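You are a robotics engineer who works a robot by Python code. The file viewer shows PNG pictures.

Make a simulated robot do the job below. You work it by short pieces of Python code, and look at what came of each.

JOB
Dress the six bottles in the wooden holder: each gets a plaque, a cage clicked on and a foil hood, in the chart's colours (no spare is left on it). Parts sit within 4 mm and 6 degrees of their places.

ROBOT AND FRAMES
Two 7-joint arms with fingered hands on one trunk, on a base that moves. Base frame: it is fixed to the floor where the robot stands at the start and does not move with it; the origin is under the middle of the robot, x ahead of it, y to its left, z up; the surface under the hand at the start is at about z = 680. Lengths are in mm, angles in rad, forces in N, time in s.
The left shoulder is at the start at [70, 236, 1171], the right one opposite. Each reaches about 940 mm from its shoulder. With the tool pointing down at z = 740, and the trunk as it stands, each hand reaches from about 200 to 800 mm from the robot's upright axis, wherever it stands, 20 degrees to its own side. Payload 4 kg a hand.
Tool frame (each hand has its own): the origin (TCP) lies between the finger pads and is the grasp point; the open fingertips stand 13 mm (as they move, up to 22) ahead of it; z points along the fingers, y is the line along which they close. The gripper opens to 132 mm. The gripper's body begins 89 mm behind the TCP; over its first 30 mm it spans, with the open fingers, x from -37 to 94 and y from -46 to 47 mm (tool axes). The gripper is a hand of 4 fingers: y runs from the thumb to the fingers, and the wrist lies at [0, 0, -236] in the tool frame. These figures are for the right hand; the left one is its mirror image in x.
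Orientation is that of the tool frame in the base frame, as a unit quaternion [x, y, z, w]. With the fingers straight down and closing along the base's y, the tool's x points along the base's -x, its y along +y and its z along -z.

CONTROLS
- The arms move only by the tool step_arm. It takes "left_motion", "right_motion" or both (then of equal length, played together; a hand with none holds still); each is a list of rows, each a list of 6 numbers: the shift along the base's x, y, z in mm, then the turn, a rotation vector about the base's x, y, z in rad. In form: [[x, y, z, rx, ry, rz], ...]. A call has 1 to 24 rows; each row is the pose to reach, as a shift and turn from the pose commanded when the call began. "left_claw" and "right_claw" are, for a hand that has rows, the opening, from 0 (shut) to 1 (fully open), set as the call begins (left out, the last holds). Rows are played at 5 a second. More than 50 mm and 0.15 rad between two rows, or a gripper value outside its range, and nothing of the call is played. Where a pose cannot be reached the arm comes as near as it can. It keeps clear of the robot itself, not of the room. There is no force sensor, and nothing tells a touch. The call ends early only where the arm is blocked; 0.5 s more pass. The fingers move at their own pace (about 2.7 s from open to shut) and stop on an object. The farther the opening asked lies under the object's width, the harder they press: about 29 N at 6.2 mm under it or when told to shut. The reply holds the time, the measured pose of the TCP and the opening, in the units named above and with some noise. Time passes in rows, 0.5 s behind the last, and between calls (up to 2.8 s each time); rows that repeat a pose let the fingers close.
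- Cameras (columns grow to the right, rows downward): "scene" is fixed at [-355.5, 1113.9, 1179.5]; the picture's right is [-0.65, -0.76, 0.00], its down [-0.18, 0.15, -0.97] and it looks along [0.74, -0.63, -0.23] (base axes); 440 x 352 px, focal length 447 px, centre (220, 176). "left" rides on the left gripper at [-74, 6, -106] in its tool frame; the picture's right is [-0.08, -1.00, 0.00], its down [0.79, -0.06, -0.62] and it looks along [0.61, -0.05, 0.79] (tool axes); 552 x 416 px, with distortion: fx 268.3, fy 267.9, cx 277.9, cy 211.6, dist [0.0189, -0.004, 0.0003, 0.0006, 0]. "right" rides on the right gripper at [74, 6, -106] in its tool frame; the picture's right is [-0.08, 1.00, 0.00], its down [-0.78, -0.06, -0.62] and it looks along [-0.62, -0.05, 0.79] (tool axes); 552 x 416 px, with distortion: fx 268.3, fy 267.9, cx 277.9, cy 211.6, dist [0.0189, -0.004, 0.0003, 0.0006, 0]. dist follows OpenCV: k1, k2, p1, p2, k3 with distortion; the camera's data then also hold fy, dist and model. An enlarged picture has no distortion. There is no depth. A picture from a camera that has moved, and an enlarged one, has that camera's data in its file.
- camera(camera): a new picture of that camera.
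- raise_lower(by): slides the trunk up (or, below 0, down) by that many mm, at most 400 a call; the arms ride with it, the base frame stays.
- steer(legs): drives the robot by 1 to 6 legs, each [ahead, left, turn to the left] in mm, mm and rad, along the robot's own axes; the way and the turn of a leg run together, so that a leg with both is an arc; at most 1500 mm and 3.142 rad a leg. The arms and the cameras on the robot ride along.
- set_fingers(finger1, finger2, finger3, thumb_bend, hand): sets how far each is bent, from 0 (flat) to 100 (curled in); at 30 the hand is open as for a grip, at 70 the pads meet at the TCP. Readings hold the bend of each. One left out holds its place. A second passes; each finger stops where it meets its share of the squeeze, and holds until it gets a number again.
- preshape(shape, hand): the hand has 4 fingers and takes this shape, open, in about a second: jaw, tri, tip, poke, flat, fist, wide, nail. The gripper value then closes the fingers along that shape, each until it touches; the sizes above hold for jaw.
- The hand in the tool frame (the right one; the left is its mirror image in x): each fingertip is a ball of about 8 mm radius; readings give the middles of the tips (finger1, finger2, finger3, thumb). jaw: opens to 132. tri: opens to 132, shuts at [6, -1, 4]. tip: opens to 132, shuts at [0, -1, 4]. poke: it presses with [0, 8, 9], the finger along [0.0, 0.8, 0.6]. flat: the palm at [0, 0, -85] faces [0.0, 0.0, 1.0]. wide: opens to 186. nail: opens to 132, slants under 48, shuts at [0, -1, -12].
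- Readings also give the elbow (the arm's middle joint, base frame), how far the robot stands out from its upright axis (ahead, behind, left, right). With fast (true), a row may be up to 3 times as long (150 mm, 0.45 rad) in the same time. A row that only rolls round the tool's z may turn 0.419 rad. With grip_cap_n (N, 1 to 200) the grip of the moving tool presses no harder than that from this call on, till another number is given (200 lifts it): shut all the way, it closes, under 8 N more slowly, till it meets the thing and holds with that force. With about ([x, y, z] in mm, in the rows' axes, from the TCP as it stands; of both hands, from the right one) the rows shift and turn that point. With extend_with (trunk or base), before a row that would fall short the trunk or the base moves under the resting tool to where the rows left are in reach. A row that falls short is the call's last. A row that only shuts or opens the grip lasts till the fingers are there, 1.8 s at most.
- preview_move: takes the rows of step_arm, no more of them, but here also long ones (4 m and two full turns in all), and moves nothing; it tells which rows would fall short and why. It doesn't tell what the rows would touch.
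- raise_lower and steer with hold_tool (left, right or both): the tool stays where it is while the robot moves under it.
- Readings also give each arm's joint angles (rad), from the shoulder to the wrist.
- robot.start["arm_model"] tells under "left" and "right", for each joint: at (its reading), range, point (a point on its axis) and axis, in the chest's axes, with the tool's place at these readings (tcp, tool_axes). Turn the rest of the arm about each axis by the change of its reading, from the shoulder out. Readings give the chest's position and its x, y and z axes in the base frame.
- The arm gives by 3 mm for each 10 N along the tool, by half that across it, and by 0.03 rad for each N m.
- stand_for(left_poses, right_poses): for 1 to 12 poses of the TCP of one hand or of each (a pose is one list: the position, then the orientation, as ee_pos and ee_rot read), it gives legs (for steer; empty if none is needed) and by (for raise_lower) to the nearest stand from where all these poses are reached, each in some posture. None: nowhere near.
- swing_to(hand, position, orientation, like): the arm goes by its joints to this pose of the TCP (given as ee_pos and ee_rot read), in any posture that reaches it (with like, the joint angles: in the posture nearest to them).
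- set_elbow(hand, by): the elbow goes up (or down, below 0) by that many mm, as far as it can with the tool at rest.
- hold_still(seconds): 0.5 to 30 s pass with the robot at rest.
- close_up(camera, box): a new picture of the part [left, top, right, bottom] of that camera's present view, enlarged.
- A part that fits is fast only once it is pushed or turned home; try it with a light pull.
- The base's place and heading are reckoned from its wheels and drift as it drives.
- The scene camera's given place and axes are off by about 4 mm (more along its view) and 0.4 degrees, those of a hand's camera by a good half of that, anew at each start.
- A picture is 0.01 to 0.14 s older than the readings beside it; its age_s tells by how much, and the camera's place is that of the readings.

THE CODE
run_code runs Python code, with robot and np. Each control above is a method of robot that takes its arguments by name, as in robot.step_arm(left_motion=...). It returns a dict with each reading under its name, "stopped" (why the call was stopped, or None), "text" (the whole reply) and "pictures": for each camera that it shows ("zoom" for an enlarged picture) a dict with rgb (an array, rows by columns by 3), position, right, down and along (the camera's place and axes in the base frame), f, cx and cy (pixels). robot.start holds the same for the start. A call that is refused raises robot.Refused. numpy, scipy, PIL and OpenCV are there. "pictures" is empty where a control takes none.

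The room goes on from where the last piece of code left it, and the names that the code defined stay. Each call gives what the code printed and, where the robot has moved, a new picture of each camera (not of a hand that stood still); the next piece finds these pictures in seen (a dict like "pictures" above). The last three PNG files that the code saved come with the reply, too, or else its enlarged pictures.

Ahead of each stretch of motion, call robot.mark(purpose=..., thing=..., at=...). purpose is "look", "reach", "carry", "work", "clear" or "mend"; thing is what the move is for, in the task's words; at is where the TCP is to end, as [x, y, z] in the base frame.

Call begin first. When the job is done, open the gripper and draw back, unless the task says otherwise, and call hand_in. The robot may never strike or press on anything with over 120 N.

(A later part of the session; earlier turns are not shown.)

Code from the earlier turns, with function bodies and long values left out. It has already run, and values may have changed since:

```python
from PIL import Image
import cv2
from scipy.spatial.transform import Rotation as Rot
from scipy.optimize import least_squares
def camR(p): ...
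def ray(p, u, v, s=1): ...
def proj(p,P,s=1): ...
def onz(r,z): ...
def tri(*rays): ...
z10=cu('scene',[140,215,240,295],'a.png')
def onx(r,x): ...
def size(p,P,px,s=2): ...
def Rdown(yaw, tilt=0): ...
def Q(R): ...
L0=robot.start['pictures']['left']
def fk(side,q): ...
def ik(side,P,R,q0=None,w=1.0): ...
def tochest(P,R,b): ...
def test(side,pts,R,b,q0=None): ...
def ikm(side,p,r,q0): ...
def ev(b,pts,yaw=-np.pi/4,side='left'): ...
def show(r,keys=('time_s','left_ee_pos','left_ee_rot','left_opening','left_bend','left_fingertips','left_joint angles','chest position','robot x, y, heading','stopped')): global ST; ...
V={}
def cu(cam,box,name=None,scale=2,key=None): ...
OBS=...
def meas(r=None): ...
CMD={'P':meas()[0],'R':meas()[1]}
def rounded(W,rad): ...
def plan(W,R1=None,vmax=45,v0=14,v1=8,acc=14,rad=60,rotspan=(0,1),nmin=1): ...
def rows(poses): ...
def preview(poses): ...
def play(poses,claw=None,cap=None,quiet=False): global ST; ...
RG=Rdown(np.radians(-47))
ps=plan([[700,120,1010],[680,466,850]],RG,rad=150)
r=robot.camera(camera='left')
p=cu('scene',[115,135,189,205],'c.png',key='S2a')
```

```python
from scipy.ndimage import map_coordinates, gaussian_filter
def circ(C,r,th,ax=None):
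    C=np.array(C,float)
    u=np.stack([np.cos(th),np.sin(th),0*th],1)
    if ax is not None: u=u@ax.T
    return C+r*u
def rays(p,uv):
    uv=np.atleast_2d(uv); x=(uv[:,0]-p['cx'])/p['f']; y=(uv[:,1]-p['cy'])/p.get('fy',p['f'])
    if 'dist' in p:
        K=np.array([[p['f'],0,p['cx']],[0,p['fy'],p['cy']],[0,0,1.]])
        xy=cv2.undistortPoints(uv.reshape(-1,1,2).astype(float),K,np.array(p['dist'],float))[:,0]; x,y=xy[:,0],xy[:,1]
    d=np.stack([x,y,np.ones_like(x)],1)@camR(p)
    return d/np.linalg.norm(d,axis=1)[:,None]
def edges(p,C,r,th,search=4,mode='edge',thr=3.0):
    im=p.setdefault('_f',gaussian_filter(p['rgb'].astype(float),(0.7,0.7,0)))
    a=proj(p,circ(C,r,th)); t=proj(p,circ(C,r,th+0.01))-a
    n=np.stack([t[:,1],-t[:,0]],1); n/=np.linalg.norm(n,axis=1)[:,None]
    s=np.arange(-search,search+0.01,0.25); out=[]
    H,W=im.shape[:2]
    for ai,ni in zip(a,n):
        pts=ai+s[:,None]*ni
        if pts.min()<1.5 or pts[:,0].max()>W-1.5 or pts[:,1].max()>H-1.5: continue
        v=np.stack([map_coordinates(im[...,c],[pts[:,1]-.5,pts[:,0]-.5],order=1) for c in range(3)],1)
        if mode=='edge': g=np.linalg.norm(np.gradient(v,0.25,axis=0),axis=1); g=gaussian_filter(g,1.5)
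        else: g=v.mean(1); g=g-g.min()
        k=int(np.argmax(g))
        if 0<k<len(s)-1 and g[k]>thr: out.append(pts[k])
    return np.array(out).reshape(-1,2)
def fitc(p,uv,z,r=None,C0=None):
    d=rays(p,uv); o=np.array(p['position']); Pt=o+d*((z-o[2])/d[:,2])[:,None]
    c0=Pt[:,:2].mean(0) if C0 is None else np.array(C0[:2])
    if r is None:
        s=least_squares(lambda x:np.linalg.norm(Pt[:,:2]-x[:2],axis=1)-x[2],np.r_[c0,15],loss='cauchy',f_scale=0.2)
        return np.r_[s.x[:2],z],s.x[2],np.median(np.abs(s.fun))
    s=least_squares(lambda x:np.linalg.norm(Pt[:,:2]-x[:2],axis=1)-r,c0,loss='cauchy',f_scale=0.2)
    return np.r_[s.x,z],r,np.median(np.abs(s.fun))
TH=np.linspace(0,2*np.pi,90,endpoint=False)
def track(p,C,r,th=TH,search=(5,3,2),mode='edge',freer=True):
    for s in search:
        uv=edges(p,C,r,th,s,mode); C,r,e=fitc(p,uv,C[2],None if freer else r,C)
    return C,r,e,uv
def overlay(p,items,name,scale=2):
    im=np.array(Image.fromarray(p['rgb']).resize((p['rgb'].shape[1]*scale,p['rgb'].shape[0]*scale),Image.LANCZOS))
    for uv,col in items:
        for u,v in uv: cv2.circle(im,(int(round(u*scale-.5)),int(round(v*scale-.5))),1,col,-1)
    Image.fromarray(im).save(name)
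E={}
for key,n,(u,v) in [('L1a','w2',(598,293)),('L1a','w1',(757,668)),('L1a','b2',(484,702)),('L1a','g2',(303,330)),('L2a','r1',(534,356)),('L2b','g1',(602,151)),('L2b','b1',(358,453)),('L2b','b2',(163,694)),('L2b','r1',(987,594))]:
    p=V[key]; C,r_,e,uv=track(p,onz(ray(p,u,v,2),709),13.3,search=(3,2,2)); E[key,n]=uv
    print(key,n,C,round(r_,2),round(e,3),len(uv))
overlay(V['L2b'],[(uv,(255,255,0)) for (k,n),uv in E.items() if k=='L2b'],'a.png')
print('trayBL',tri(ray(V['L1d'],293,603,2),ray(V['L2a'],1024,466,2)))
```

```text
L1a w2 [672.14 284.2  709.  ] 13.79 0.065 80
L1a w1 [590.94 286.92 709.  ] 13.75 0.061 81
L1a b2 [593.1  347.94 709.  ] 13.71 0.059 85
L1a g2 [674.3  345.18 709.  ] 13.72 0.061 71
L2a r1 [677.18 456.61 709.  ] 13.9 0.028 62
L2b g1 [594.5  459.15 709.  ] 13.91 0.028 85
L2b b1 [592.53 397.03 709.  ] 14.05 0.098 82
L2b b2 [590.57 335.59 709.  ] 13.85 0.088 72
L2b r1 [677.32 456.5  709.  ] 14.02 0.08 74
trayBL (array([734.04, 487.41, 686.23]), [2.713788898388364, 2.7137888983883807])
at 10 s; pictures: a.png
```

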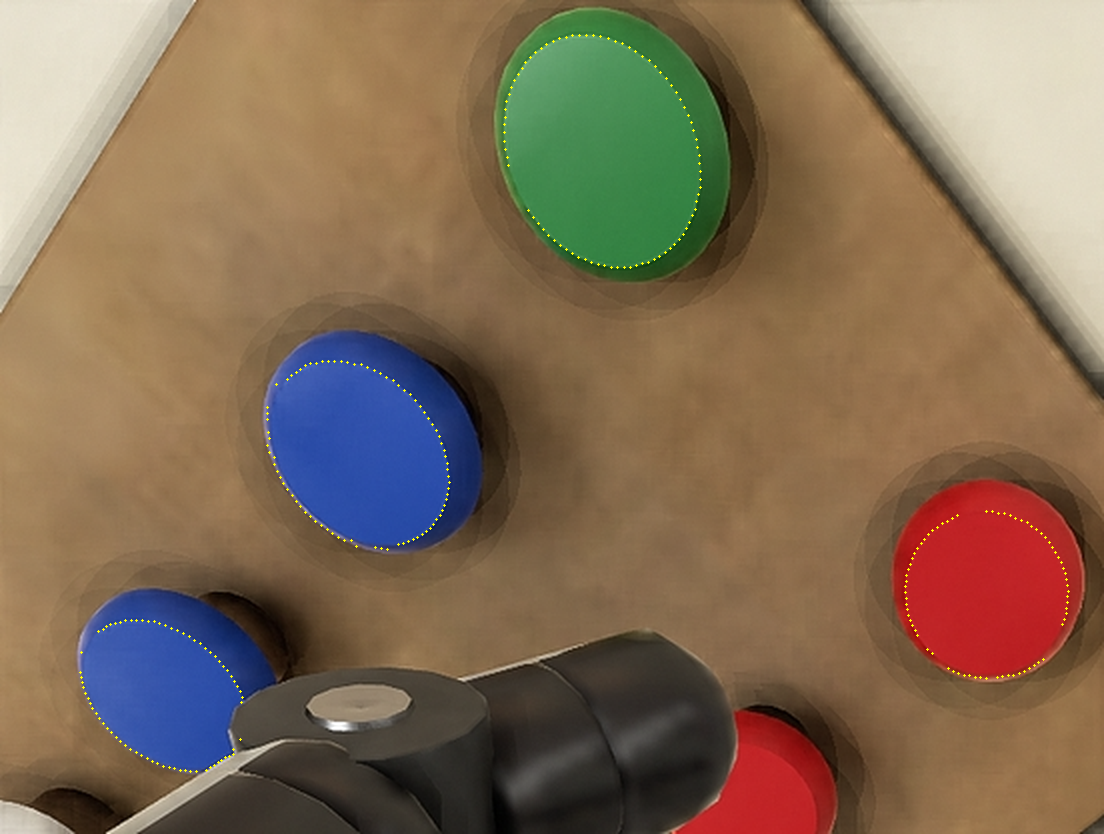

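```python
def ball(p,C,r=8,n=60):
    o=np.array(p['position']); d=C-o; D=np.linalg.norm(d); d/=D
    a=np.cross(d,[0,0,1.]); a/=np.linalg.norm(a); b=np.cross(d,a)
    th=np.linspace(0,2*np.pi,n,endpoint=False)
    return proj(p,C-d*r*r/D+r*np.sqrt(1-r*r/D/D)*(np.cos(th)[:,None]*a+np.sin(th)[:,None]*b))
def tips(r=None):
    r=r or ST; P,R=meas(r); return P+np.array(r['left_fingertips'])@R.T
p=cu('left',[165,105,385,270],key='L2c')
overlay(p,[(ball(p,c),(255,255,0)) for c in tips()],'a.png')
p=V['S2a']; overlay(p,[(ball(p,c,n=24),(255,255,0)) for c in tips()],'b.png')
P,R=meas()
print(R.T@(V['L2c']['position']-P), camR(V['L2c'])@R)
```

```text
[ -72.02    8.09 -106.66] [[-0.08 -1.    0.  ]
 [ 0.79 -0.06 -0.61]
 [ 0.61 -0.05  0.79]]
at 10 s; pictures: a.png, b.png
```

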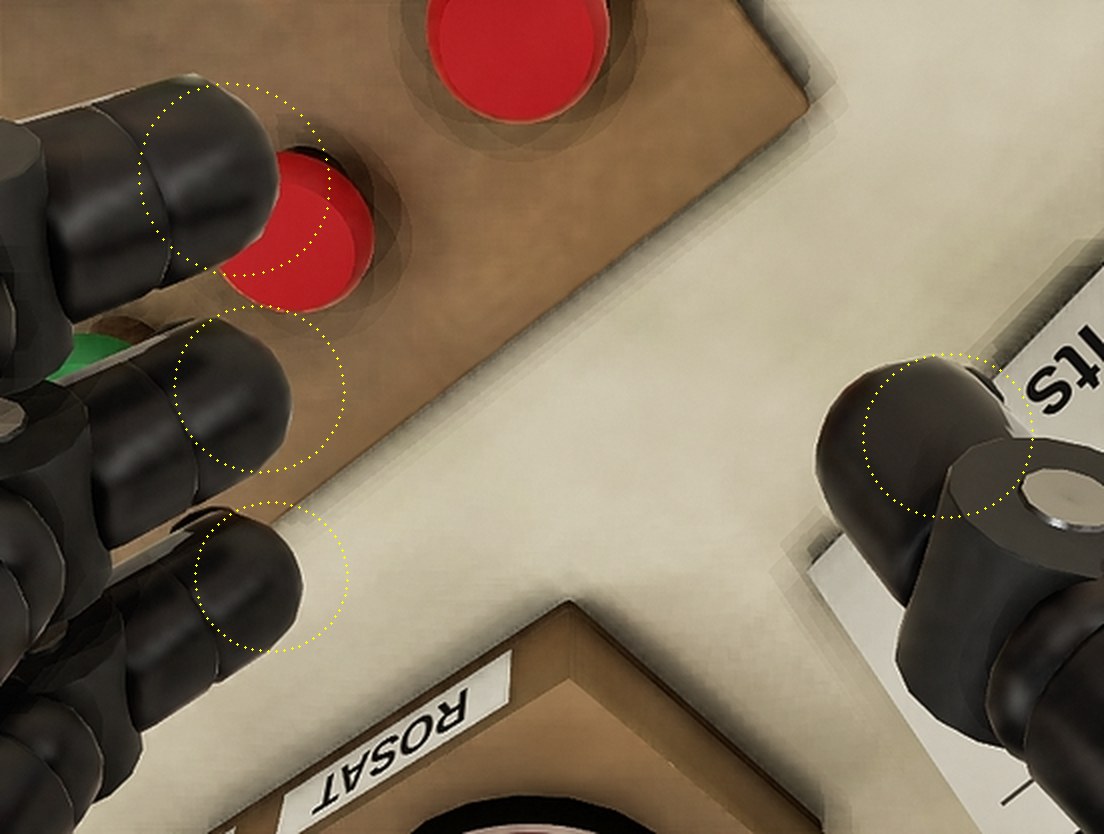

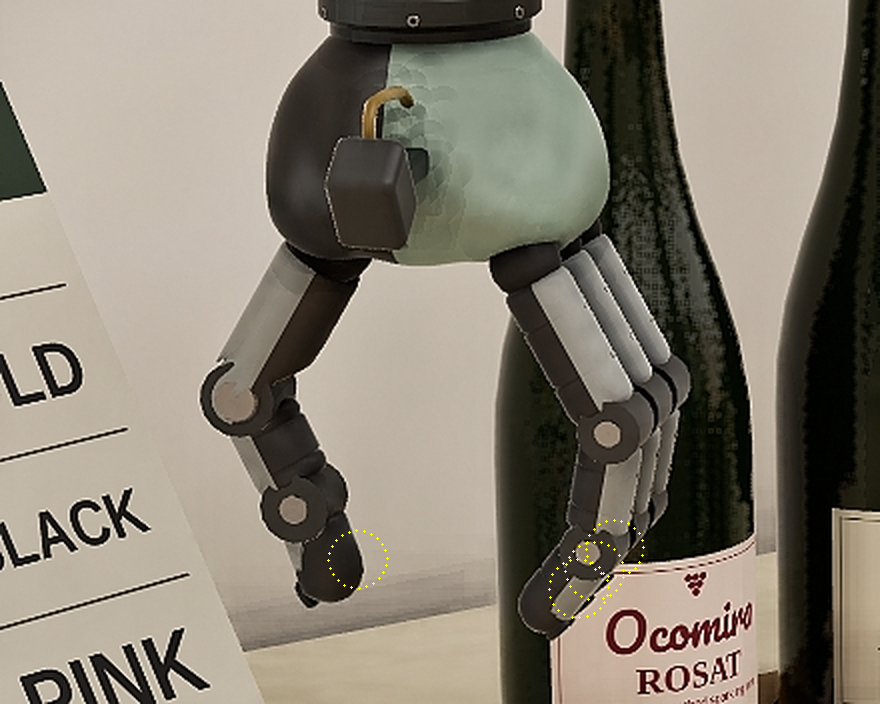

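```python
np.set_printoptions(precision=4)
M0=camR(L0)@meas(robot.start)[1]; print(M0)
M1=camR(V['L1a'])@Rot.from_quat([0.122,0.993,0,-0.001]).as_matrix(); print(M1)
M2=camR(V['L2c'])@meas()[1]; print(M2); print(camR(V['L2c'])@RG)
np.set_printoptions(precision=2)
MN=Rot.from_matrix(np.array([M0,M1,M2])).mean().as_matrix(); TN=np.array([-74.,6,-106])
def fitball(p,uv0,rpx,a0,a1):
    im=gaussian_filter(p['rgb'].astype(float),(0.7,0.7,0)).mean(2); pts=[]
    for a in np.radians(np.linspace(a0,a1,40)):
        s=np.arange(rpx-7,rpx+7,0.25); q=np.array(uv0)+s[:,None]*np.array([np.cos(a),np.sin(a)])
        v=map_coordinates(im,[q[:,1]-.5,q[:,0]-.5],order=1); pts.append(q[np.argmax(np.gradient(v))])
    pts=np.array(pts); d=rays(p,pts)
    def f(x):
        c=rays(p,x[None,:2])[0]; return np.arccos(d@c)*p['f']-x[2]
    s=least_squares(f,np.r_[uv0,rpx],loss='cauchy',f_scale=0.5); return s.x,pts
p=V['L2c']; it=[]; BALL=[]
for uv0,rp,a0,a1 in [((92,89),47,-65,60),((104,200),42,-70,60),((113,291),37,-65,60),((450,221),42,150,265)]:
    x,pts=fitball(p,uv0,rp,a0,a1); print(x*2); it.append((pts,(255,255,0))); BALL.append(x)
overlay(p,it,'a.png')
```

```text
[[-0.079  -0.9969 -0.0006]
 [ 0.7843 -0.0618 -0.6172]
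 [ 0.6153 -0.0492  0.7867]]
[[-0.0758 -0.9971  0.0008]
 [ 0.7842 -0.0601 -0.6176]
 [ 0.6159 -0.0462  0.7865]]
[[-0.0773 -0.997   0.0003]
 [ 0.7862 -0.0611 -0.6149]
 [ 0.6131 -0.0471  0.7886]]
[[-0.0786 -0.9969  0.001 ]
 [ 0.7872 -0.0627 -0.6134]
 [ 0.6116 -0.0473  0.7898]]
[182.75 174.4   85.03]
[209.4  403.94  76.86]
[226.89 588.33  71.5 ]
[912.85 457.12  92.12]
at 10 s; pictures: a.png
```

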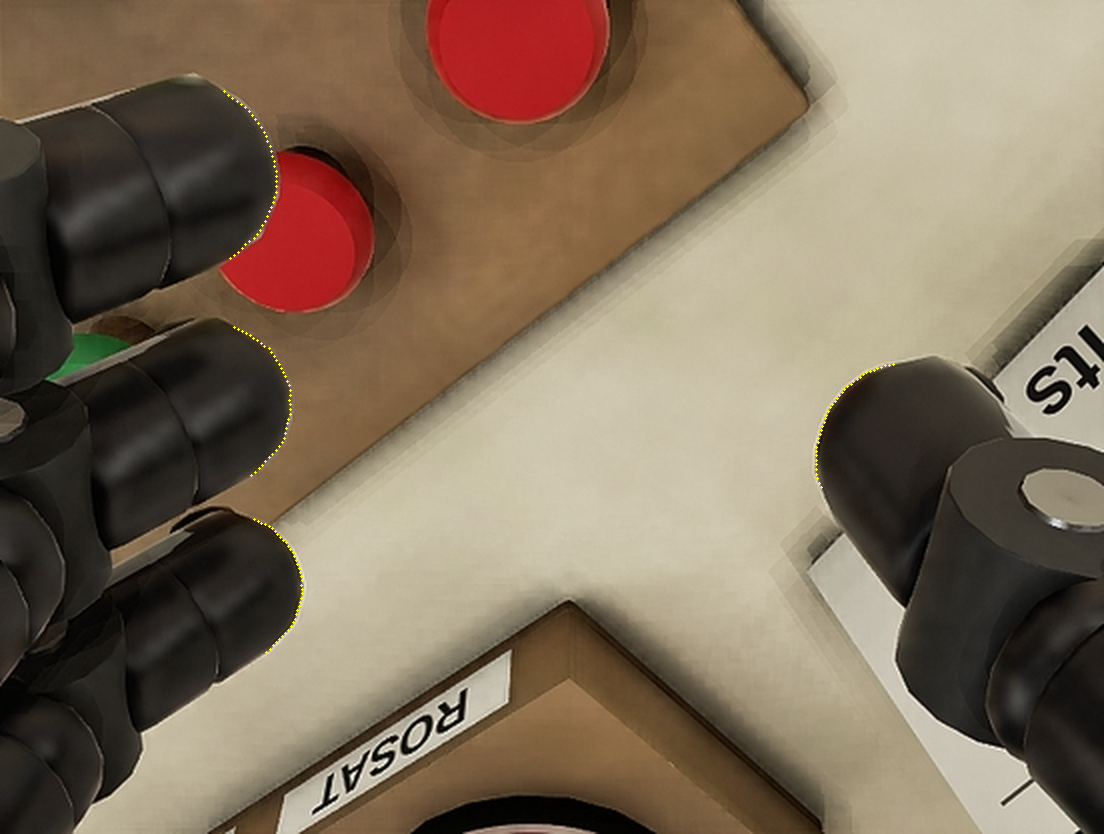

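```python
def toolpose(p):
    R=camR(p).T@MN; R=Rot.from_matrix(R).as_matrix()
    return np.array(p['position'])-R@TN,R
def corr(p,c,n=None):
    q={k:v for k,v in p.items()}
    Rc=camR(p); pos=np.array(p['position'],float)+Rc.T@c[:3]
    Rn=Rot.from_rotvec(c[3:6]).as_matrix()@Rc
    if n is not None:
        pos=pos+n[:3]; Rn=Rn@Rot.from_rotvec(n[3:]).as_matrix()
    q['position']=pos; q['right'],q['down'],q['along']=Rn; return q
# observations: (point name, view id, picture, uv, sigma px, apparent radius/distance or None)
OB=[]
def addob(n,vid,p,uv,sg,ra=None): OB.append((n,vid,p,np.array(uv,float),sg,ra))
for (key,n),uv in E.items():
    if (key,n)==('L2b','r1'): continue
    p=V[key]; C,r_,e=fitc(p,uv,714); addob(n,key[:2],p,proj(p,C)[0],0.5,r_/(p['position'][2]-714))
for n,o in OBS.items():
    for p,u,v in o:
        left=p.get('cam')=='left'
        if left and n in('w2','w1','b2','g2'): continue
        addob(n,'L1' if left else 'S',p,(u/2,v/2),1.0 if n!='trayBL' else 2)
for n,uv in dict(r1=(156,182),r2=(312,143),g1=(288,255),b1=(447,212)).items(): addob(n,'S',z10,np.array(uv)/2,1.0)
addob('trayBL','L2',V['L2a'],(512,233),3)
for n,key,uv in [('k1','S1a',(106,216)),('k3','S1a',(748,171)),('k4','S1b',(221,210)),('k5','S1b',(482,192)),('k6','S1b',(721,176))]: addob(n,'S',V[key],np.array(uv)/2,1.0)
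addob('k3','L1',V['L1d'],(898/2,18/2),4)
HB=[(V['L2c'],'L2',np.array(t),b[:2],2.0) for t,b in zip([[-23,32.7,5.2],[0,32.7,5.2],[23,32.7,5.2],[0,-34.7,4.1]],BALL)]
HS=[(V['S2a'],V['L2c'],'L2',np.array([0,-34.7,4.1]),np.array([331,570])/2,2.0),(V['S2a'],V['L2c'],'L2',np.array([-23,32.7,5.2]),np.array([548,607])/2,2.0)]
def cls(n):
    if n=='trayBL': return 'tray'
    if n[0]=='c': return 'cageb' if n.endswith('b') else 'cage'
    return {'h':'hood','k':'cork'}.get(n[0],'plq')
Z0=dict(tray=686,cage=734,cageb=687,hood=803,cork=1025,plq=714)
def BA(verbose=True):
    names=sorted({o[0] for o in OB}); vids=sorted({o[1] for o in OB}-{'S'}); zs=list(Z0)
    x0=[np.zeros(12),np.zeros(6*len(vids)),[Z0[k] for k in zs],[13.5]]
    for n in names:
        o=sorted([o for o in OB if o[0]==n],key=lambda o:o[1]=='S')[0]
        x0.append(onz(ray(o[2],*o[3]),Z0[cls(n)])[:2] if not(n[0]=='k' and o[1]=='S') else onx(ray(o[2],*o[3]),850)[:2])
    x0=np.concatenate(x0)
    def un(x):
        cl,cs=x[:6]*[1,1,1,.001,.001,.001],x[6:12]*[1,1,1,.001,.001,.001]; i=12
        nz={v:x[i+6*j:i+6*j+6]*[1,1,1,.001,.001,.001] for j,v in enumerate(vids)}; i+=6*len(vids)
        Z=dict(zip(zs,x[i:i+len(zs)])); i+=len(zs); rp=x[i]; i+=1
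        return cl,cs,nz,Z,rp,{n:np.r_[x[i+2*j:i+2*j+2],Z[cls(n)]] for j,n in enumerate(names)}
    def f(x):
        cl,cs,nz,Z,rp,Pt=un(x); res=[]; cache={}
        for n,vid,p,uv,sg,ra in OB:
            if id(p) not in cache: cache[id(p)]=corr(p,cs) if vid=='S' else corr(p,cl,nz[vid])
            q=cache[id(p)]; res.append((proj(q,Pt[n])[0]-uv)/sg)
            if ra: res.append([(ra*(q['position'][2]-Pt[n][2])-rp)/0.08])
        for p,vid,t,uv,sg in HB:
            P,R=toolpose(p); res.append((proj(corr(p,cl),P+R@t)[0]-uv)/sg)
        for ps_,pl,vid,t,uv,sg in HS:
            P,R=toolpose(pl); res.append((proj(corr(ps_,cs),P+R@t+nz[vid][:3])[0]-uv)/sg)
        res+= [x[:6]/[2.3,2.3,2.3,4,4,4],x[6:12]/[6,6,10,8,8,8],x[12:12+6*len(vids)]/np.tile([.6,.6,.6,1,1,1],len(vids))]
        if 'k6' in Pt:
            K=np.array([Pt['k%d'%i] for i in range(1,7)]); res.append(np.diff(K[:,:2],2,axis=0).ravel()/2)
        return np.concatenate(res)
    s=least_squares(f,x0,loss='soft_l1'); cl,cs,nz,Z,rp,Pt=un(s.x)
    sd=np.sqrt(np.diag(np.linalg.inv(s.jac.T@s.jac)))
    if verbose:
        print('cost',s.cost,len(s.fun),'left',s.x[:6],sd[:6],'\nscene',s.x[6:12]); print({k:v*[1,1,1,1e3,1e3,1e3] for k,v in nz.items()}); print({k:round(v,1) for k,v in Z.items()},sd[12+6*len(vids):12+6*len(vids)+6],rp)
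    return cl,cs,Z,rp,Pt,s
CL,CS,ZZ,RP,PT,s=BA()
for n,v in PT.items(): print(n,v)
print(np.round(s.fun,1))
```

```text
cost 9.706697099305863 178 left [ 1.72  0.58  3.51  0.26  0.54 -2.31] [0.36 0.35 0.79 2.22 1.9  2.75] 
scene [ 9.58  2.23  1.7  -5.81 -0.04  2.87]
{'L1': array([ 0.02, -0.09, -0.25,  0.19,  0.03, -0.  ]), 'L2': array([ 0.01,  0.14,  0.28,  0.14, -0.02,  0.18])}
{'tray': np.float64(686.1), 'cage': np.float64(735.8), 'cageb': np.float64(687.9), 'hood': np.float64(805.8), 'cork': np.float64(1026.8), 'plq': np.float64(714.5)} [1.91 1.12 1.23 1.08 1.04 1.18] 13.51819891554813
b1 [596.59 400.61 714.53]
b2 [594.52 341.07 714.53]
cB1 [669.43 197.98 735.84]
cB1b [669.51 197.8  687.94]
cB2 [663.77 129.01 735.84]
cB3 [662.01  62.25 735.84]
cF1 [589.27 200.83 735.84]
cF1b [589.28 200.82 687.94]
cF2 [586.86 132.72 735.84]
cF2b [586.98 132.65 687.94]
cF3 [584.23  64.83 735.84]
cF3b [584.03  64.76 687.94]
g1 [598.63 460.76 714.53]
g2 [674.44 338.15 714.53]
hg1 [570.53 -94.35 805.77]
hg2 [ 660.8  -258.1   805.77]
hk1 [573.49 -14.07 805.77]
hk2 [669.88 -17.95 805.77]
hp1 [ 567.6  -174.48  805.77]
hp2 [ 564.44 -254.88  805.77]
hs1 [666.51 -98.03 805.77]
hs2 [ 663.72 -178.08  805.77]
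k1 [ 860.38  288.69 1026.81]
k2 [ 853.87  178.36 1026.81]
k3 [ 847.08   68.29 1026.81]
k4 [ 841.09  -41.67 1026.81]
k5 [ 835.21 -151.74 1026.81]
k6 [ 829.73 -261.4  1026.81]
r1 [678.73 458.09 714.53]
r2 [676.72 397.78 714.53]
trayBL [734.19 485.85 686.12]
w1 [592.18 281.02 714.53]
w2 [672.16 278.15 714.53]
[-0.   0.   0.9 -0.1 -0.   0.4 -0.2 -0.3 -0.1  0.1  0.  -0.   0.   0.  -0.6  0.1  0.  -0.5  0.1 -0.   1.2 -0.3 -0.  -1.2  0.1 -0.6  0.2 -0.1 -0.1  0.2 -0.3
  0.  -0.2  0.   0.3 -0.5 -0.3 -0.1  0.5 -0.2 -0.1 -0.   0.2 -0.1  0.1 -0.1  0.   0.6  0.1 -0.1 -0.1  0.8 -0.   0.1 -0.  -0.4  0.4  0.1 -0.6  0.2  0.3  0.1
 -0.4  0.2  0.2  0.1 -0.3  0.1  0.1  0.3 -0.4 -0.6  0.   0.  -0.1  0.1  0.  -0.   0.   0.2 -0.1 -0.1  0.2  0.   0.  -0.  -0.   0.2  0.1  0.1 -0.1  0.2  0.1
  0.3 -0.3 -0.4  0.1  0.1 -0.1  0.1 -0.3 -0.3  0.4 -0.6  0.2  0.1 -0.5 -0.1 -0.3  0.4  0.2  0.5  0.   0.3 -0.   0.   0.3  0.3  0.4  0.   0.1  0.3  0.  -0.6
  0.3 -0.1  0.2  0.4 -0.2  0.3  0.1 -0.1 -0.6 -0.5  0.6  0.1 -0.1  0.2  0.3  0.2 -0.7 -0.5  0.3  0.1  0.3 -0.8  0.7  0.3  1.5  0.1  0.1 -0.6  1.6  0.4  0.2
 -0.7 -0.   0.4  0.  -0.2 -0.4  0.2  0.  -0.   0.   0.2  0.5  0.1 -0.   0.2 -0.1  0.1  0.4  0.1  0.1 -0.1  0.2  0.2]
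at 10 s; pictures: none, as the robot has not moved
```

```python
def Lc(p): return corr(p,CL)
def Sc(p): return corr(p,CS)
def zoom_at(cam,P,halfmm,name=None,key=None,ref=None):
    """enlarged picture round the base-frame point P"""
    base=ref or robot.camera(camera=cam)['pictures'][cam]
    q=Lc(base) if cam=='left' else (Sc(base) if cam=='scene' else base)
    u,v=proj(q,P)[0]; D=float((np.array(P)-q['position'])@q['along'])
    H,W=base['rgb'].shape[:2]; hw=max(halfmm/D*q['f'],W/12+0.5); hw=min(hw,W/2); hh=hw*H/W
    u=np.clip(u,hw,W-hw); v=np.clip(v,hh,H-hh)
    return cu(cam,[u-hw,v-hh,u+hw,v+hh],name,key=key)
print(toolpose(V['L2c'])[0]-CMD['P'], Rot.from_matrix(toolpose(V['L2c'])[1]@RG.T).as_rotvec()*1e3)
PIN=np.array([0,-1.,0])
def tcp_for(C,z,R=RG): 
    return np.r_[(np.array(C)-R@PIN)[:2],z]
r=play(plan([tcp_for(PT['r1'],738)]))
p=zoom_at('left',PT['r1'],60,'a.png',key='L3a'); P,R=toolpose(p); print(P,P-CMD['P'])
C,r_,e,uv=track(Lc(p),PT['r1'],13.5,search=(8,4,2)); print(C,r_,e,len(uv),'in tool',R.T@(C-P)); E['L3a','r1']=uv
overlay(p,[(uv,(255,255,0))],'a.png')
q=zoom_at('scene',PT['r1']+[0,0,15],50,'b.png',key='S3a')
overlay(q,[(ball(Sc(q),P+R@np.array(t),n=24),(255,255,0)) for t in [[-23,32.7,5.2],[0,32.7,5.2],[0,-34.7,4.1]]]+[(proj(Sc(q),circ(PT['r1'],13.5,TH[::3])),(0,255,255)),(proj(Sc(q),circ(PT['r1']-[0,0,7.8],16.5,TH[::3])),(0,255,0))],'b.png')
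```

```text
[-0.16  1.06 -0.2 ] [2.11 3.54 1.22]
t 12.7 n 6 pos [676.1 457.4 739.4] d [-1.9  -0.01  1.4 ] dang(mrad) [0.8  1.83 1.33] open 50.2 stop None
[675.96 457.33 740.13] [-2.03 -0.08  2.13]
[678.95 457.63 714.53] 13.80565239138393 0.04537253292319221 81 in tool [ 1.87 -2.38 25.6 ]
at 13 s; pictures: scene, left, a.png, b.png
```

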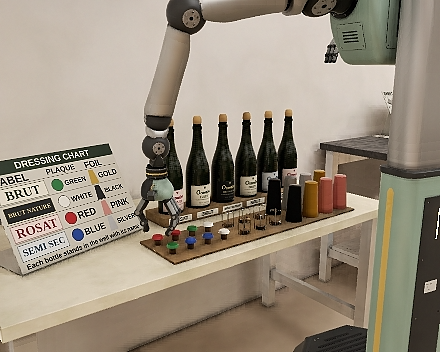

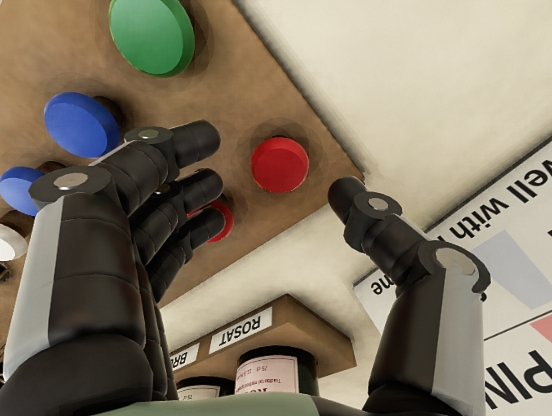

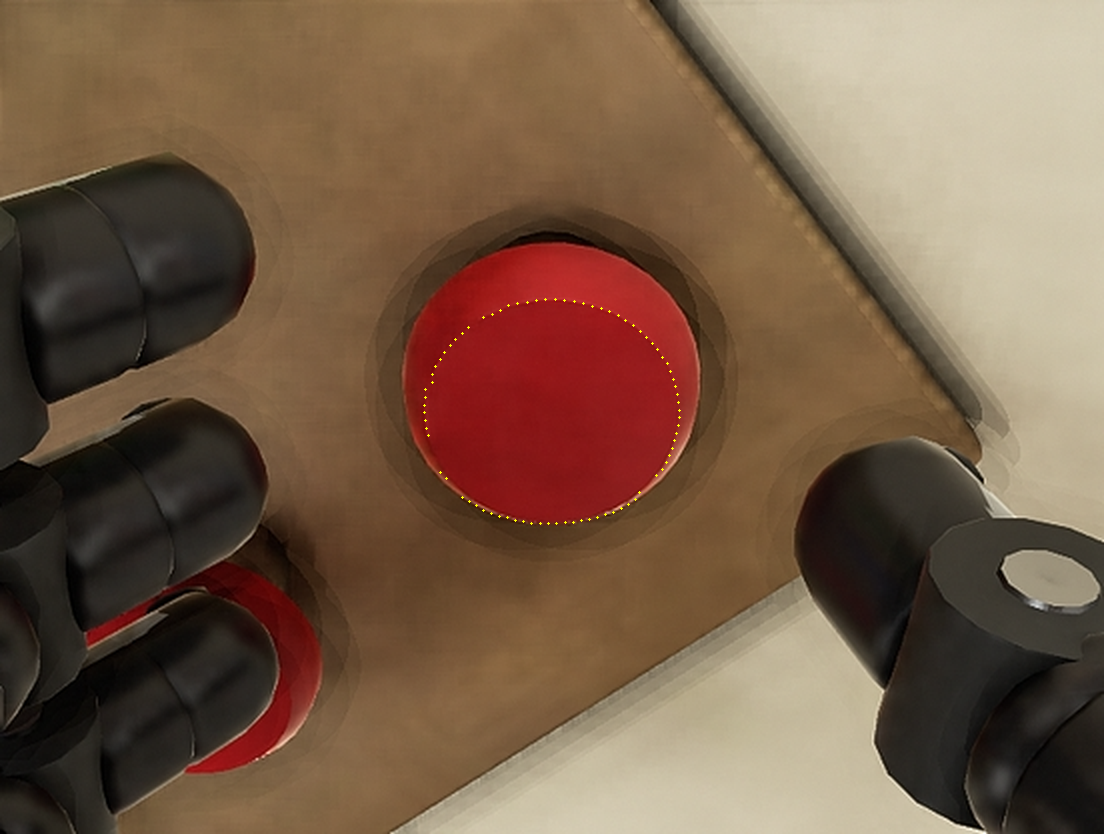

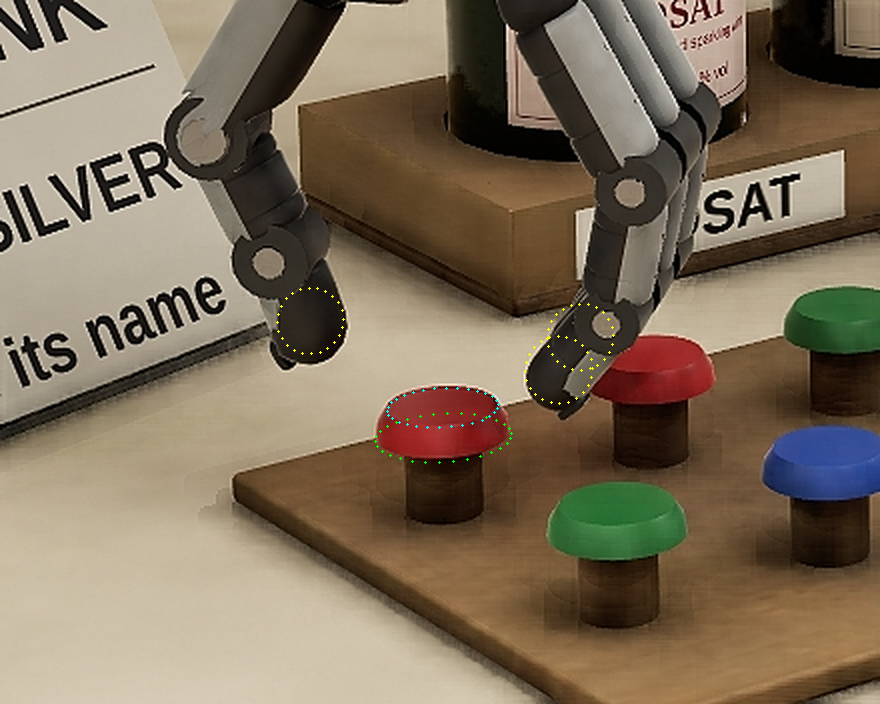

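```python
def neararc(p,C,half=115,n=70):
    az=np.arctan2(p['position'][1]-C[1],p['position'][0]-C[0]); return az+np.radians(np.linspace(-half,half,n))
pb=cu('left',[0,0,200,160],'a.png',key='L3b')
OB[:]=[o for o in OB if not(cls(o[0])=='plq' and o[1]!='S')]
it=[]
for key,n in [('L1a','w2'),('L1a','w1'),('L1a','b2'),('L1a','g2'),('L2a','r1'),('L2b','g1'),('L2b','b1'),('L2b','b2'),('L3a','r1'),('L3b','g1'),('L3b','b1')]:
    p=V[key]; q=Lc(p); C,r_,e,uv=track(q,PT[n],13.5,th=neararc(q,PT[n],125),search=(4,2,2))
    print(key,n,C,round(r_,2),round(e,3),len(uv)); addob(n,key[:2],p,proj(q,C)[0],0.6,r_/(q['position'][2]-C[2]))
    if key=='L3b': it.append((uv,(255,255,0)))
overlay(V['L3b'],it,'a.png')
addob('trayBL','S',V['S3a'],(233/2,476/2),1.5)
HS.append((V['S3a'],V['L3a'],'L3',np.array([0,-34.7,4.1]),np.array([309,326])/2,2.0))
HS.append((V['S3a'],V['L3a'],'L3',np.array([-23,32.7,5.2]),np.array([560,375])/2,2.0))
CL,CS,ZZ,RP,PT,s=BA()
for n in ['r1','r2','g1','g2','b1','b2','w1','w2','k1','k6']: print(n,PT[n])
```

```text
L1a w2 [672.1  278.42 714.53] 13.52 0.048 64
L1a w1 [592.09 281.3  714.53] 13.49 0.042 61
L1a b2 [594.24 341.51 714.53] 13.55 0.052 65
L1a g2 [674.34 338.55 714.53] 13.5 0.053 59
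L2a r1 [678.68 458.06 714.53] 13.46 0.025 59
L2b g1 [598.66 460.7  714.53] 13.46 0.021 70
L2b b1 [596.69 400.81 714.53] 13.46 0.015 62
L2b b2 [594.6  341.32 714.53] 13.32 0.056 50
L3a r1 [678.96 457.63 714.53] 13.81 0.014 62
L3b g1 [597.15 460.71 714.53] 13.77 0.027 50
L3b b1 [596.33 400.17 714.53] 13.77 0.086 23
cost 20.581226026662286 199 left [ 1.79  0.38  4.01  1.12  1.74 -1.45] [0.33 0.35 0.65 2.22 1.83 2.51] 
scene [ 8.33  1.48  4.77 -5.77 -0.74  2.82]
{'L1': array([ 0.  ,  0.03, -0.07,  0.14, -0.05,  0.03]), 'L2': array([-0.29,  0.29,  1.17, -0.1 , -0.1 ,  0.02]), 'L3': array([ 0.32, -0.27, -0.65,  0.28, -0.05,  0.18])}
{'tray': np.float64(688.2), 'cage': np.float64(737.0), 'cageb': np.float64(689.2), 'hood': np.float64(806.6), 'cork': np.float64(1027.1), 'plq': np.float64(715.9)} [1.41 1.01 1.09 1.   1.   1.05] 13.456161959628798
r1 [678.31 458.04 715.89]
r2 [676.22 398.13 715.89]
g1 [598.13 461.   715.89]
g2 [674.23 338.5  715.89]
b1 [597.15 401.46 715.89]
b2 [594.37 341.49 715.89]
w1 [592.19 281.43 715.89]
w2 [672.01 278.51 715.89]
k1 [ 860.02  288.76 1027.09]
k6 [ 829.47 -260.42 1027.09]
at 13 s; pictures: a.png
```

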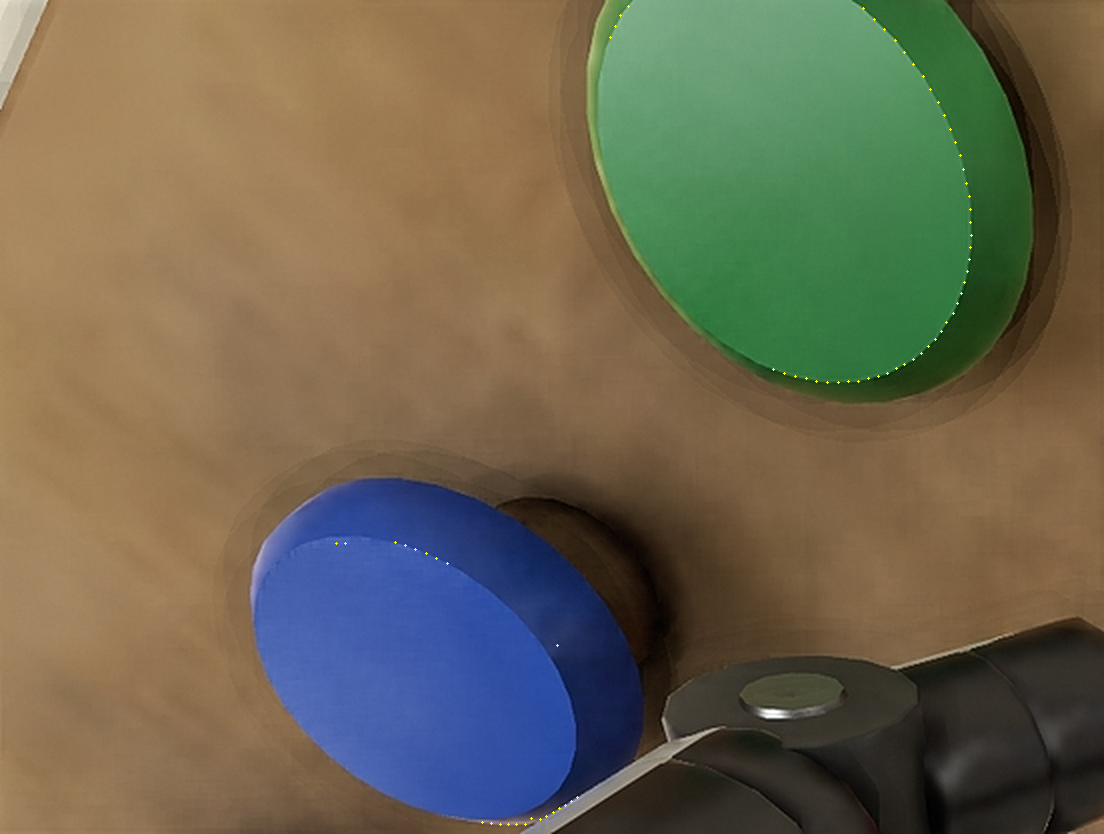

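```python
p=zoom_at('left',PT['r1'],60,None,key='L3c')
for k in ('L3a','L3b','L3c'): print(k,toolpose(V[k])[0],V[k]['age_s'],V[k]['f'])
print(toolpose(seen['left'])[0],seen['left']['age_s'])
q=Lc(p); C,r_,e,uv=track(q,PT['r1'],13.5,th=neararc(q,PT['r1'],125),search=(6,3,2)); print(C,r_,e)
print(ST['text'])
```

```text
L3a [675.96 457.33 740.13] 0.125 678.6
L3b [675.96 457.33 740.13] 0.125 705.1
L3c [675.96 457.33 740.13] 0.125 669.1
[675.96 457.33 740.13] 0.125
[678.28 458.13 715.89] 13.588117321452826 0.04506362460600055
time_s: 12.7
left_ee_pos: [676.1, 457.4, 739.4]
left_ee_rot: [0.917, -0.398, -0.001, 0.0]
left_opening: 50.2
left_shape: jaw
left_bend: [55.0, 55.0, 55.0, 55.0]
left_fingertips: [[-22.4, 33.0, 4.5], [-0.7, 32.4, 5.5], [23.0, 32.6, 5.5], [-1.4, -34.8, 4.1]]
left_joint angles: [0.96, 1.367, -2.187, 1.344, -0.353, 0.093, -0.483]
left_elbow: [563.4, 429.1, 1312.0]
right_ee_pos: [715.6, -451.4, 1220.7]
right_ee_rot: [0.123, 0.992, -0.001, -0.001]
right_opening: 132.1
right_shape: jaw
right_bend: [30.0, 30.0, 30.0, 30.0]
right_fingertips: [[23.3, 73.8, 5.0], [-0.1, 74.0, 5.2], [-22.6, 74.3, 5.0], [-0.1, -75.1, 4.4]]
right_joint angles: [2.231, 0.747, -2.004, 1.878, -1.468, 0.457, 1.049]
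right_elbow: [467.3, -599.6, 1539.4]
left joints allow a turn about the tool's z of: [2.618, -3.665]
trunk travel left (down, up): [-864.0, 76.0]
robot x, y, heading: [287.7, -91.8, -0.249]
stands out: [556.0, 288.0, 694.0, 528.0]
chest position: [292.6, -90.4, 1382.9]
chest axes: [[0.9699, -0.2436, -0.0026], [0.2436, 0.9699, -0.0012], [0.0028, 0.0005, 1.0]]
at 13 s; pictures: 048_zoom.png
```

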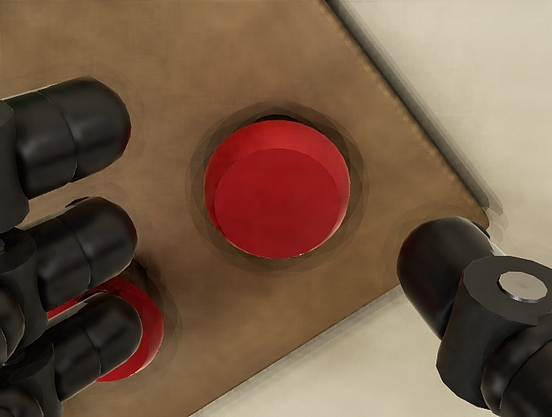

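```python
def withr(q,C,rfit,rtrue):
    o=np.array(q['position']); return o+(C-o)*rtrue/rfit
def intool(p,C):
    P,R=toolpose(p); return R.T@(C-P)
for key in ('L3a','L3c','L2a'):
    p=V[key]; q=Lc(p); C,r_,e,uv=track(q,PT['r1'],13.5,th=neararc(q,PT['r1'],125),search=(6,3,2))
    Ct=withr(q,C,r_,13.5); print(key,Ct,intool(p,Ct))
    uv=edges(q,Ct-[0,0,7.5],16.4,neararc(q,Ct,80),6); d=rays(q,uv); o=q['position']
    s=least_squares(lambda x:np.linalg.norm((o+d*((Ct[2]-x[0]-o[2])/d[:,2])[:,None]-Ct)[:,:2],axis=1)-x[1],[7.5,16.4],loss='cauchy',f_scale=.2); print('rim depth, radius',s.x,np.median(abs(s.fun)))
q=zoom_at('scene',PT['g1'],20,'a.png')
```

```text
L3a [677.8  458.51 717.1 ] [ 0.45 -2.14 23.03]
rim depth, radius [ 7.57 16.36] 0.02078715983311774
L3c [677.93 458.44 716.72] [ 0.58 -2.19 23.41]
rim depth, radius [ 7.53 16.38] 0.028437489238063662
L2a [678.91 457.43 713.3 ] [  6.94   7.1  136.48]
rim depth, radius [ 7.35 16.42] 0.030746522647467245
at 13 s; pictures: a.png
```

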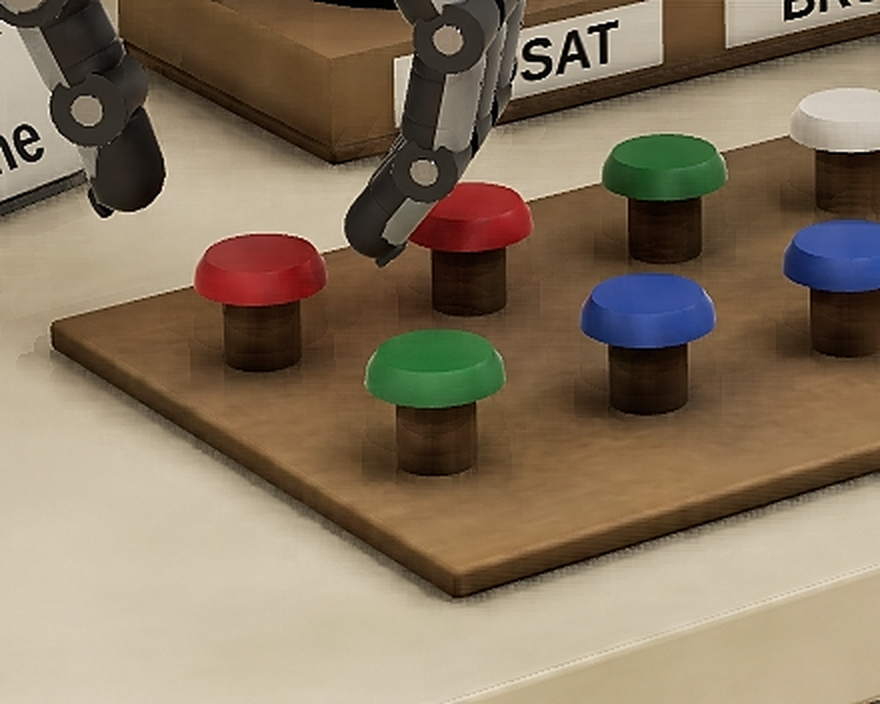

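```python
def plaque_rel(C0,name=None,key=None,half=55,rel=False):
    base=robot.camera(camera='left')['pictures']['left']
    if rel:
        P,R=toolpose(base); C0=P+R@np.array(C0,float)
    p=zoom_at('left',C0,half,None,key=key,ref=base); q=Lc(p)
    C,r_,e,uv=track(q,C0,13.5,th=neararc(q,C0,125),search=(10,5,3,2))
    Ct=withr(q,C,r_,13.48); t=intool(p,Ct)
    print('plaque',Ct,'tool',t,'r %.2f e %.3f n %d'%(r_,e,len(uv)))
    if name: overlay(p,[(uv,(255,255,0)),(proj(q,circ(Ct-[0,0,7.5],16.4,TH)),(0,255,255))],name)
    return Ct,t
GP=np.array([0,-1,-1.9])
r=play(plan([CMD['P']+RG@(np.array([0.5,-2.15,23.0])-GP)],v0=10,v1=5,acc=6))
Ct,t=plaque_rel(GP,'a.png',rel=True)
q=zoom_at('scene',PT['r1'],20,'b.png')
```

```text
t 13.6 n 3 pos [677.  459.5 713.4] d [-2.18  1.68  0.3 ] dang(mrad) [0.8  1.83 1.33] open 50.2 stop None
plaque [679.03 457.57 716.03] tool [ 0.57 -1.23 -0.36] r 13.28 e 0.057 n 62
at 14 s; pictures: scene, left, a.png, b.png
```

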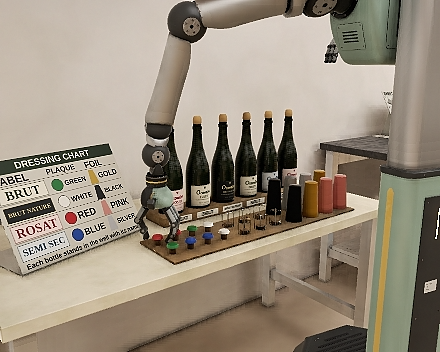

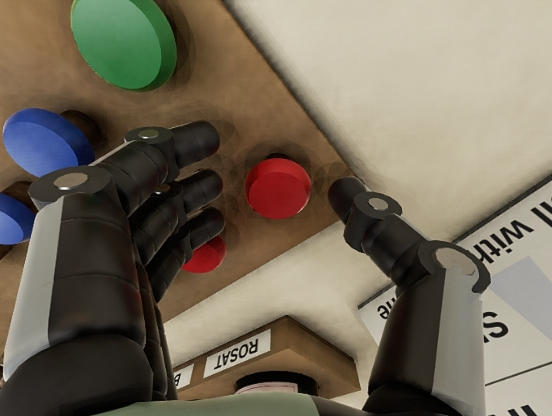

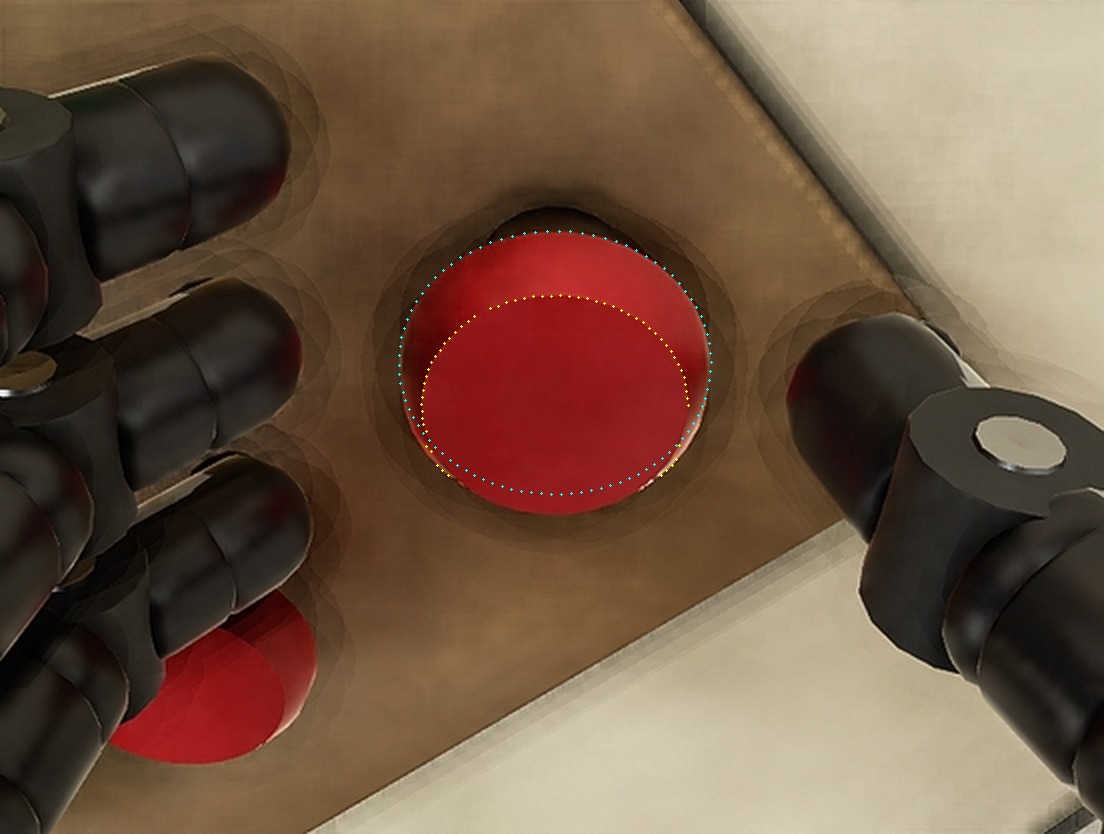

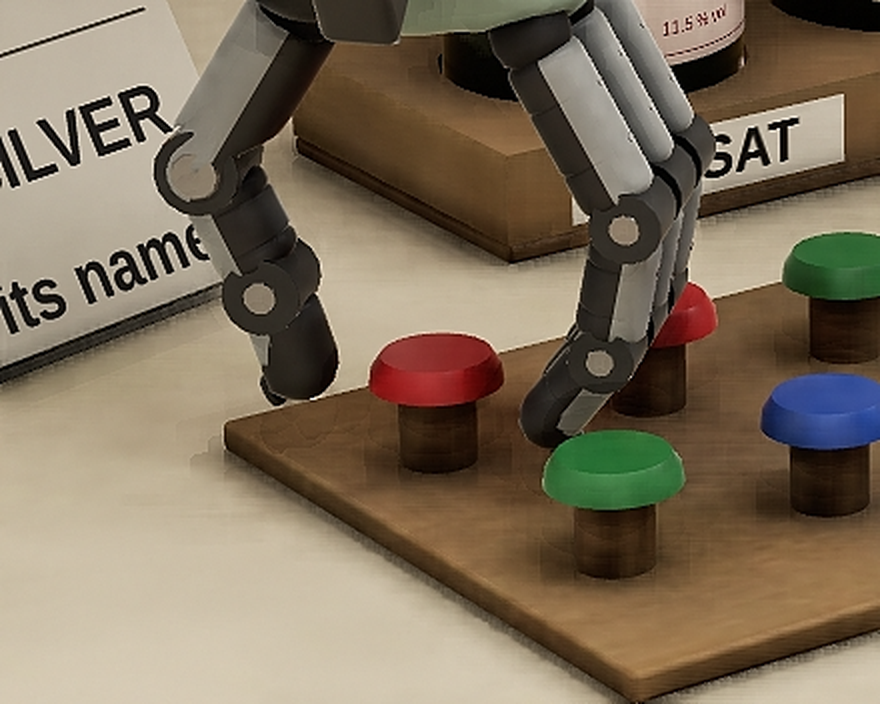

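```python
tg=CMD['P']+RG@np.array([0.3,0,1.3])
r=play([(tg,RG)]*4,claw=0.195,cap=8); show(r,('left_bend','left_fingertips'))
Ct,t=plaque_rel(GP,'a.png',rel=True)
q=zoom_at('scene',PT['r1'],20,'b.png')
```

```text
t 14.8 n 4 pos [676.4 459.2 712.8] d [-2.98  1.59  1.  ] dang(mrad) [0.8  1.83 1.33] open 29.3 stop None
left_bend [62.0, 61.0, 62.0, 61.0]
left_fingertips [[-23.6, 21.2, 5.1], [0.5, 22.4, 4.7], [23.3, 21.2, 4.8], [0.5, -23.7, 3.2]]
plaque [677.64 456.27 715.46] tool [ 1.55  0.06 -2.16] r 13.51 e 0.036 n 64
at 15 s; pictures: scene, left, a.png, b.png
```

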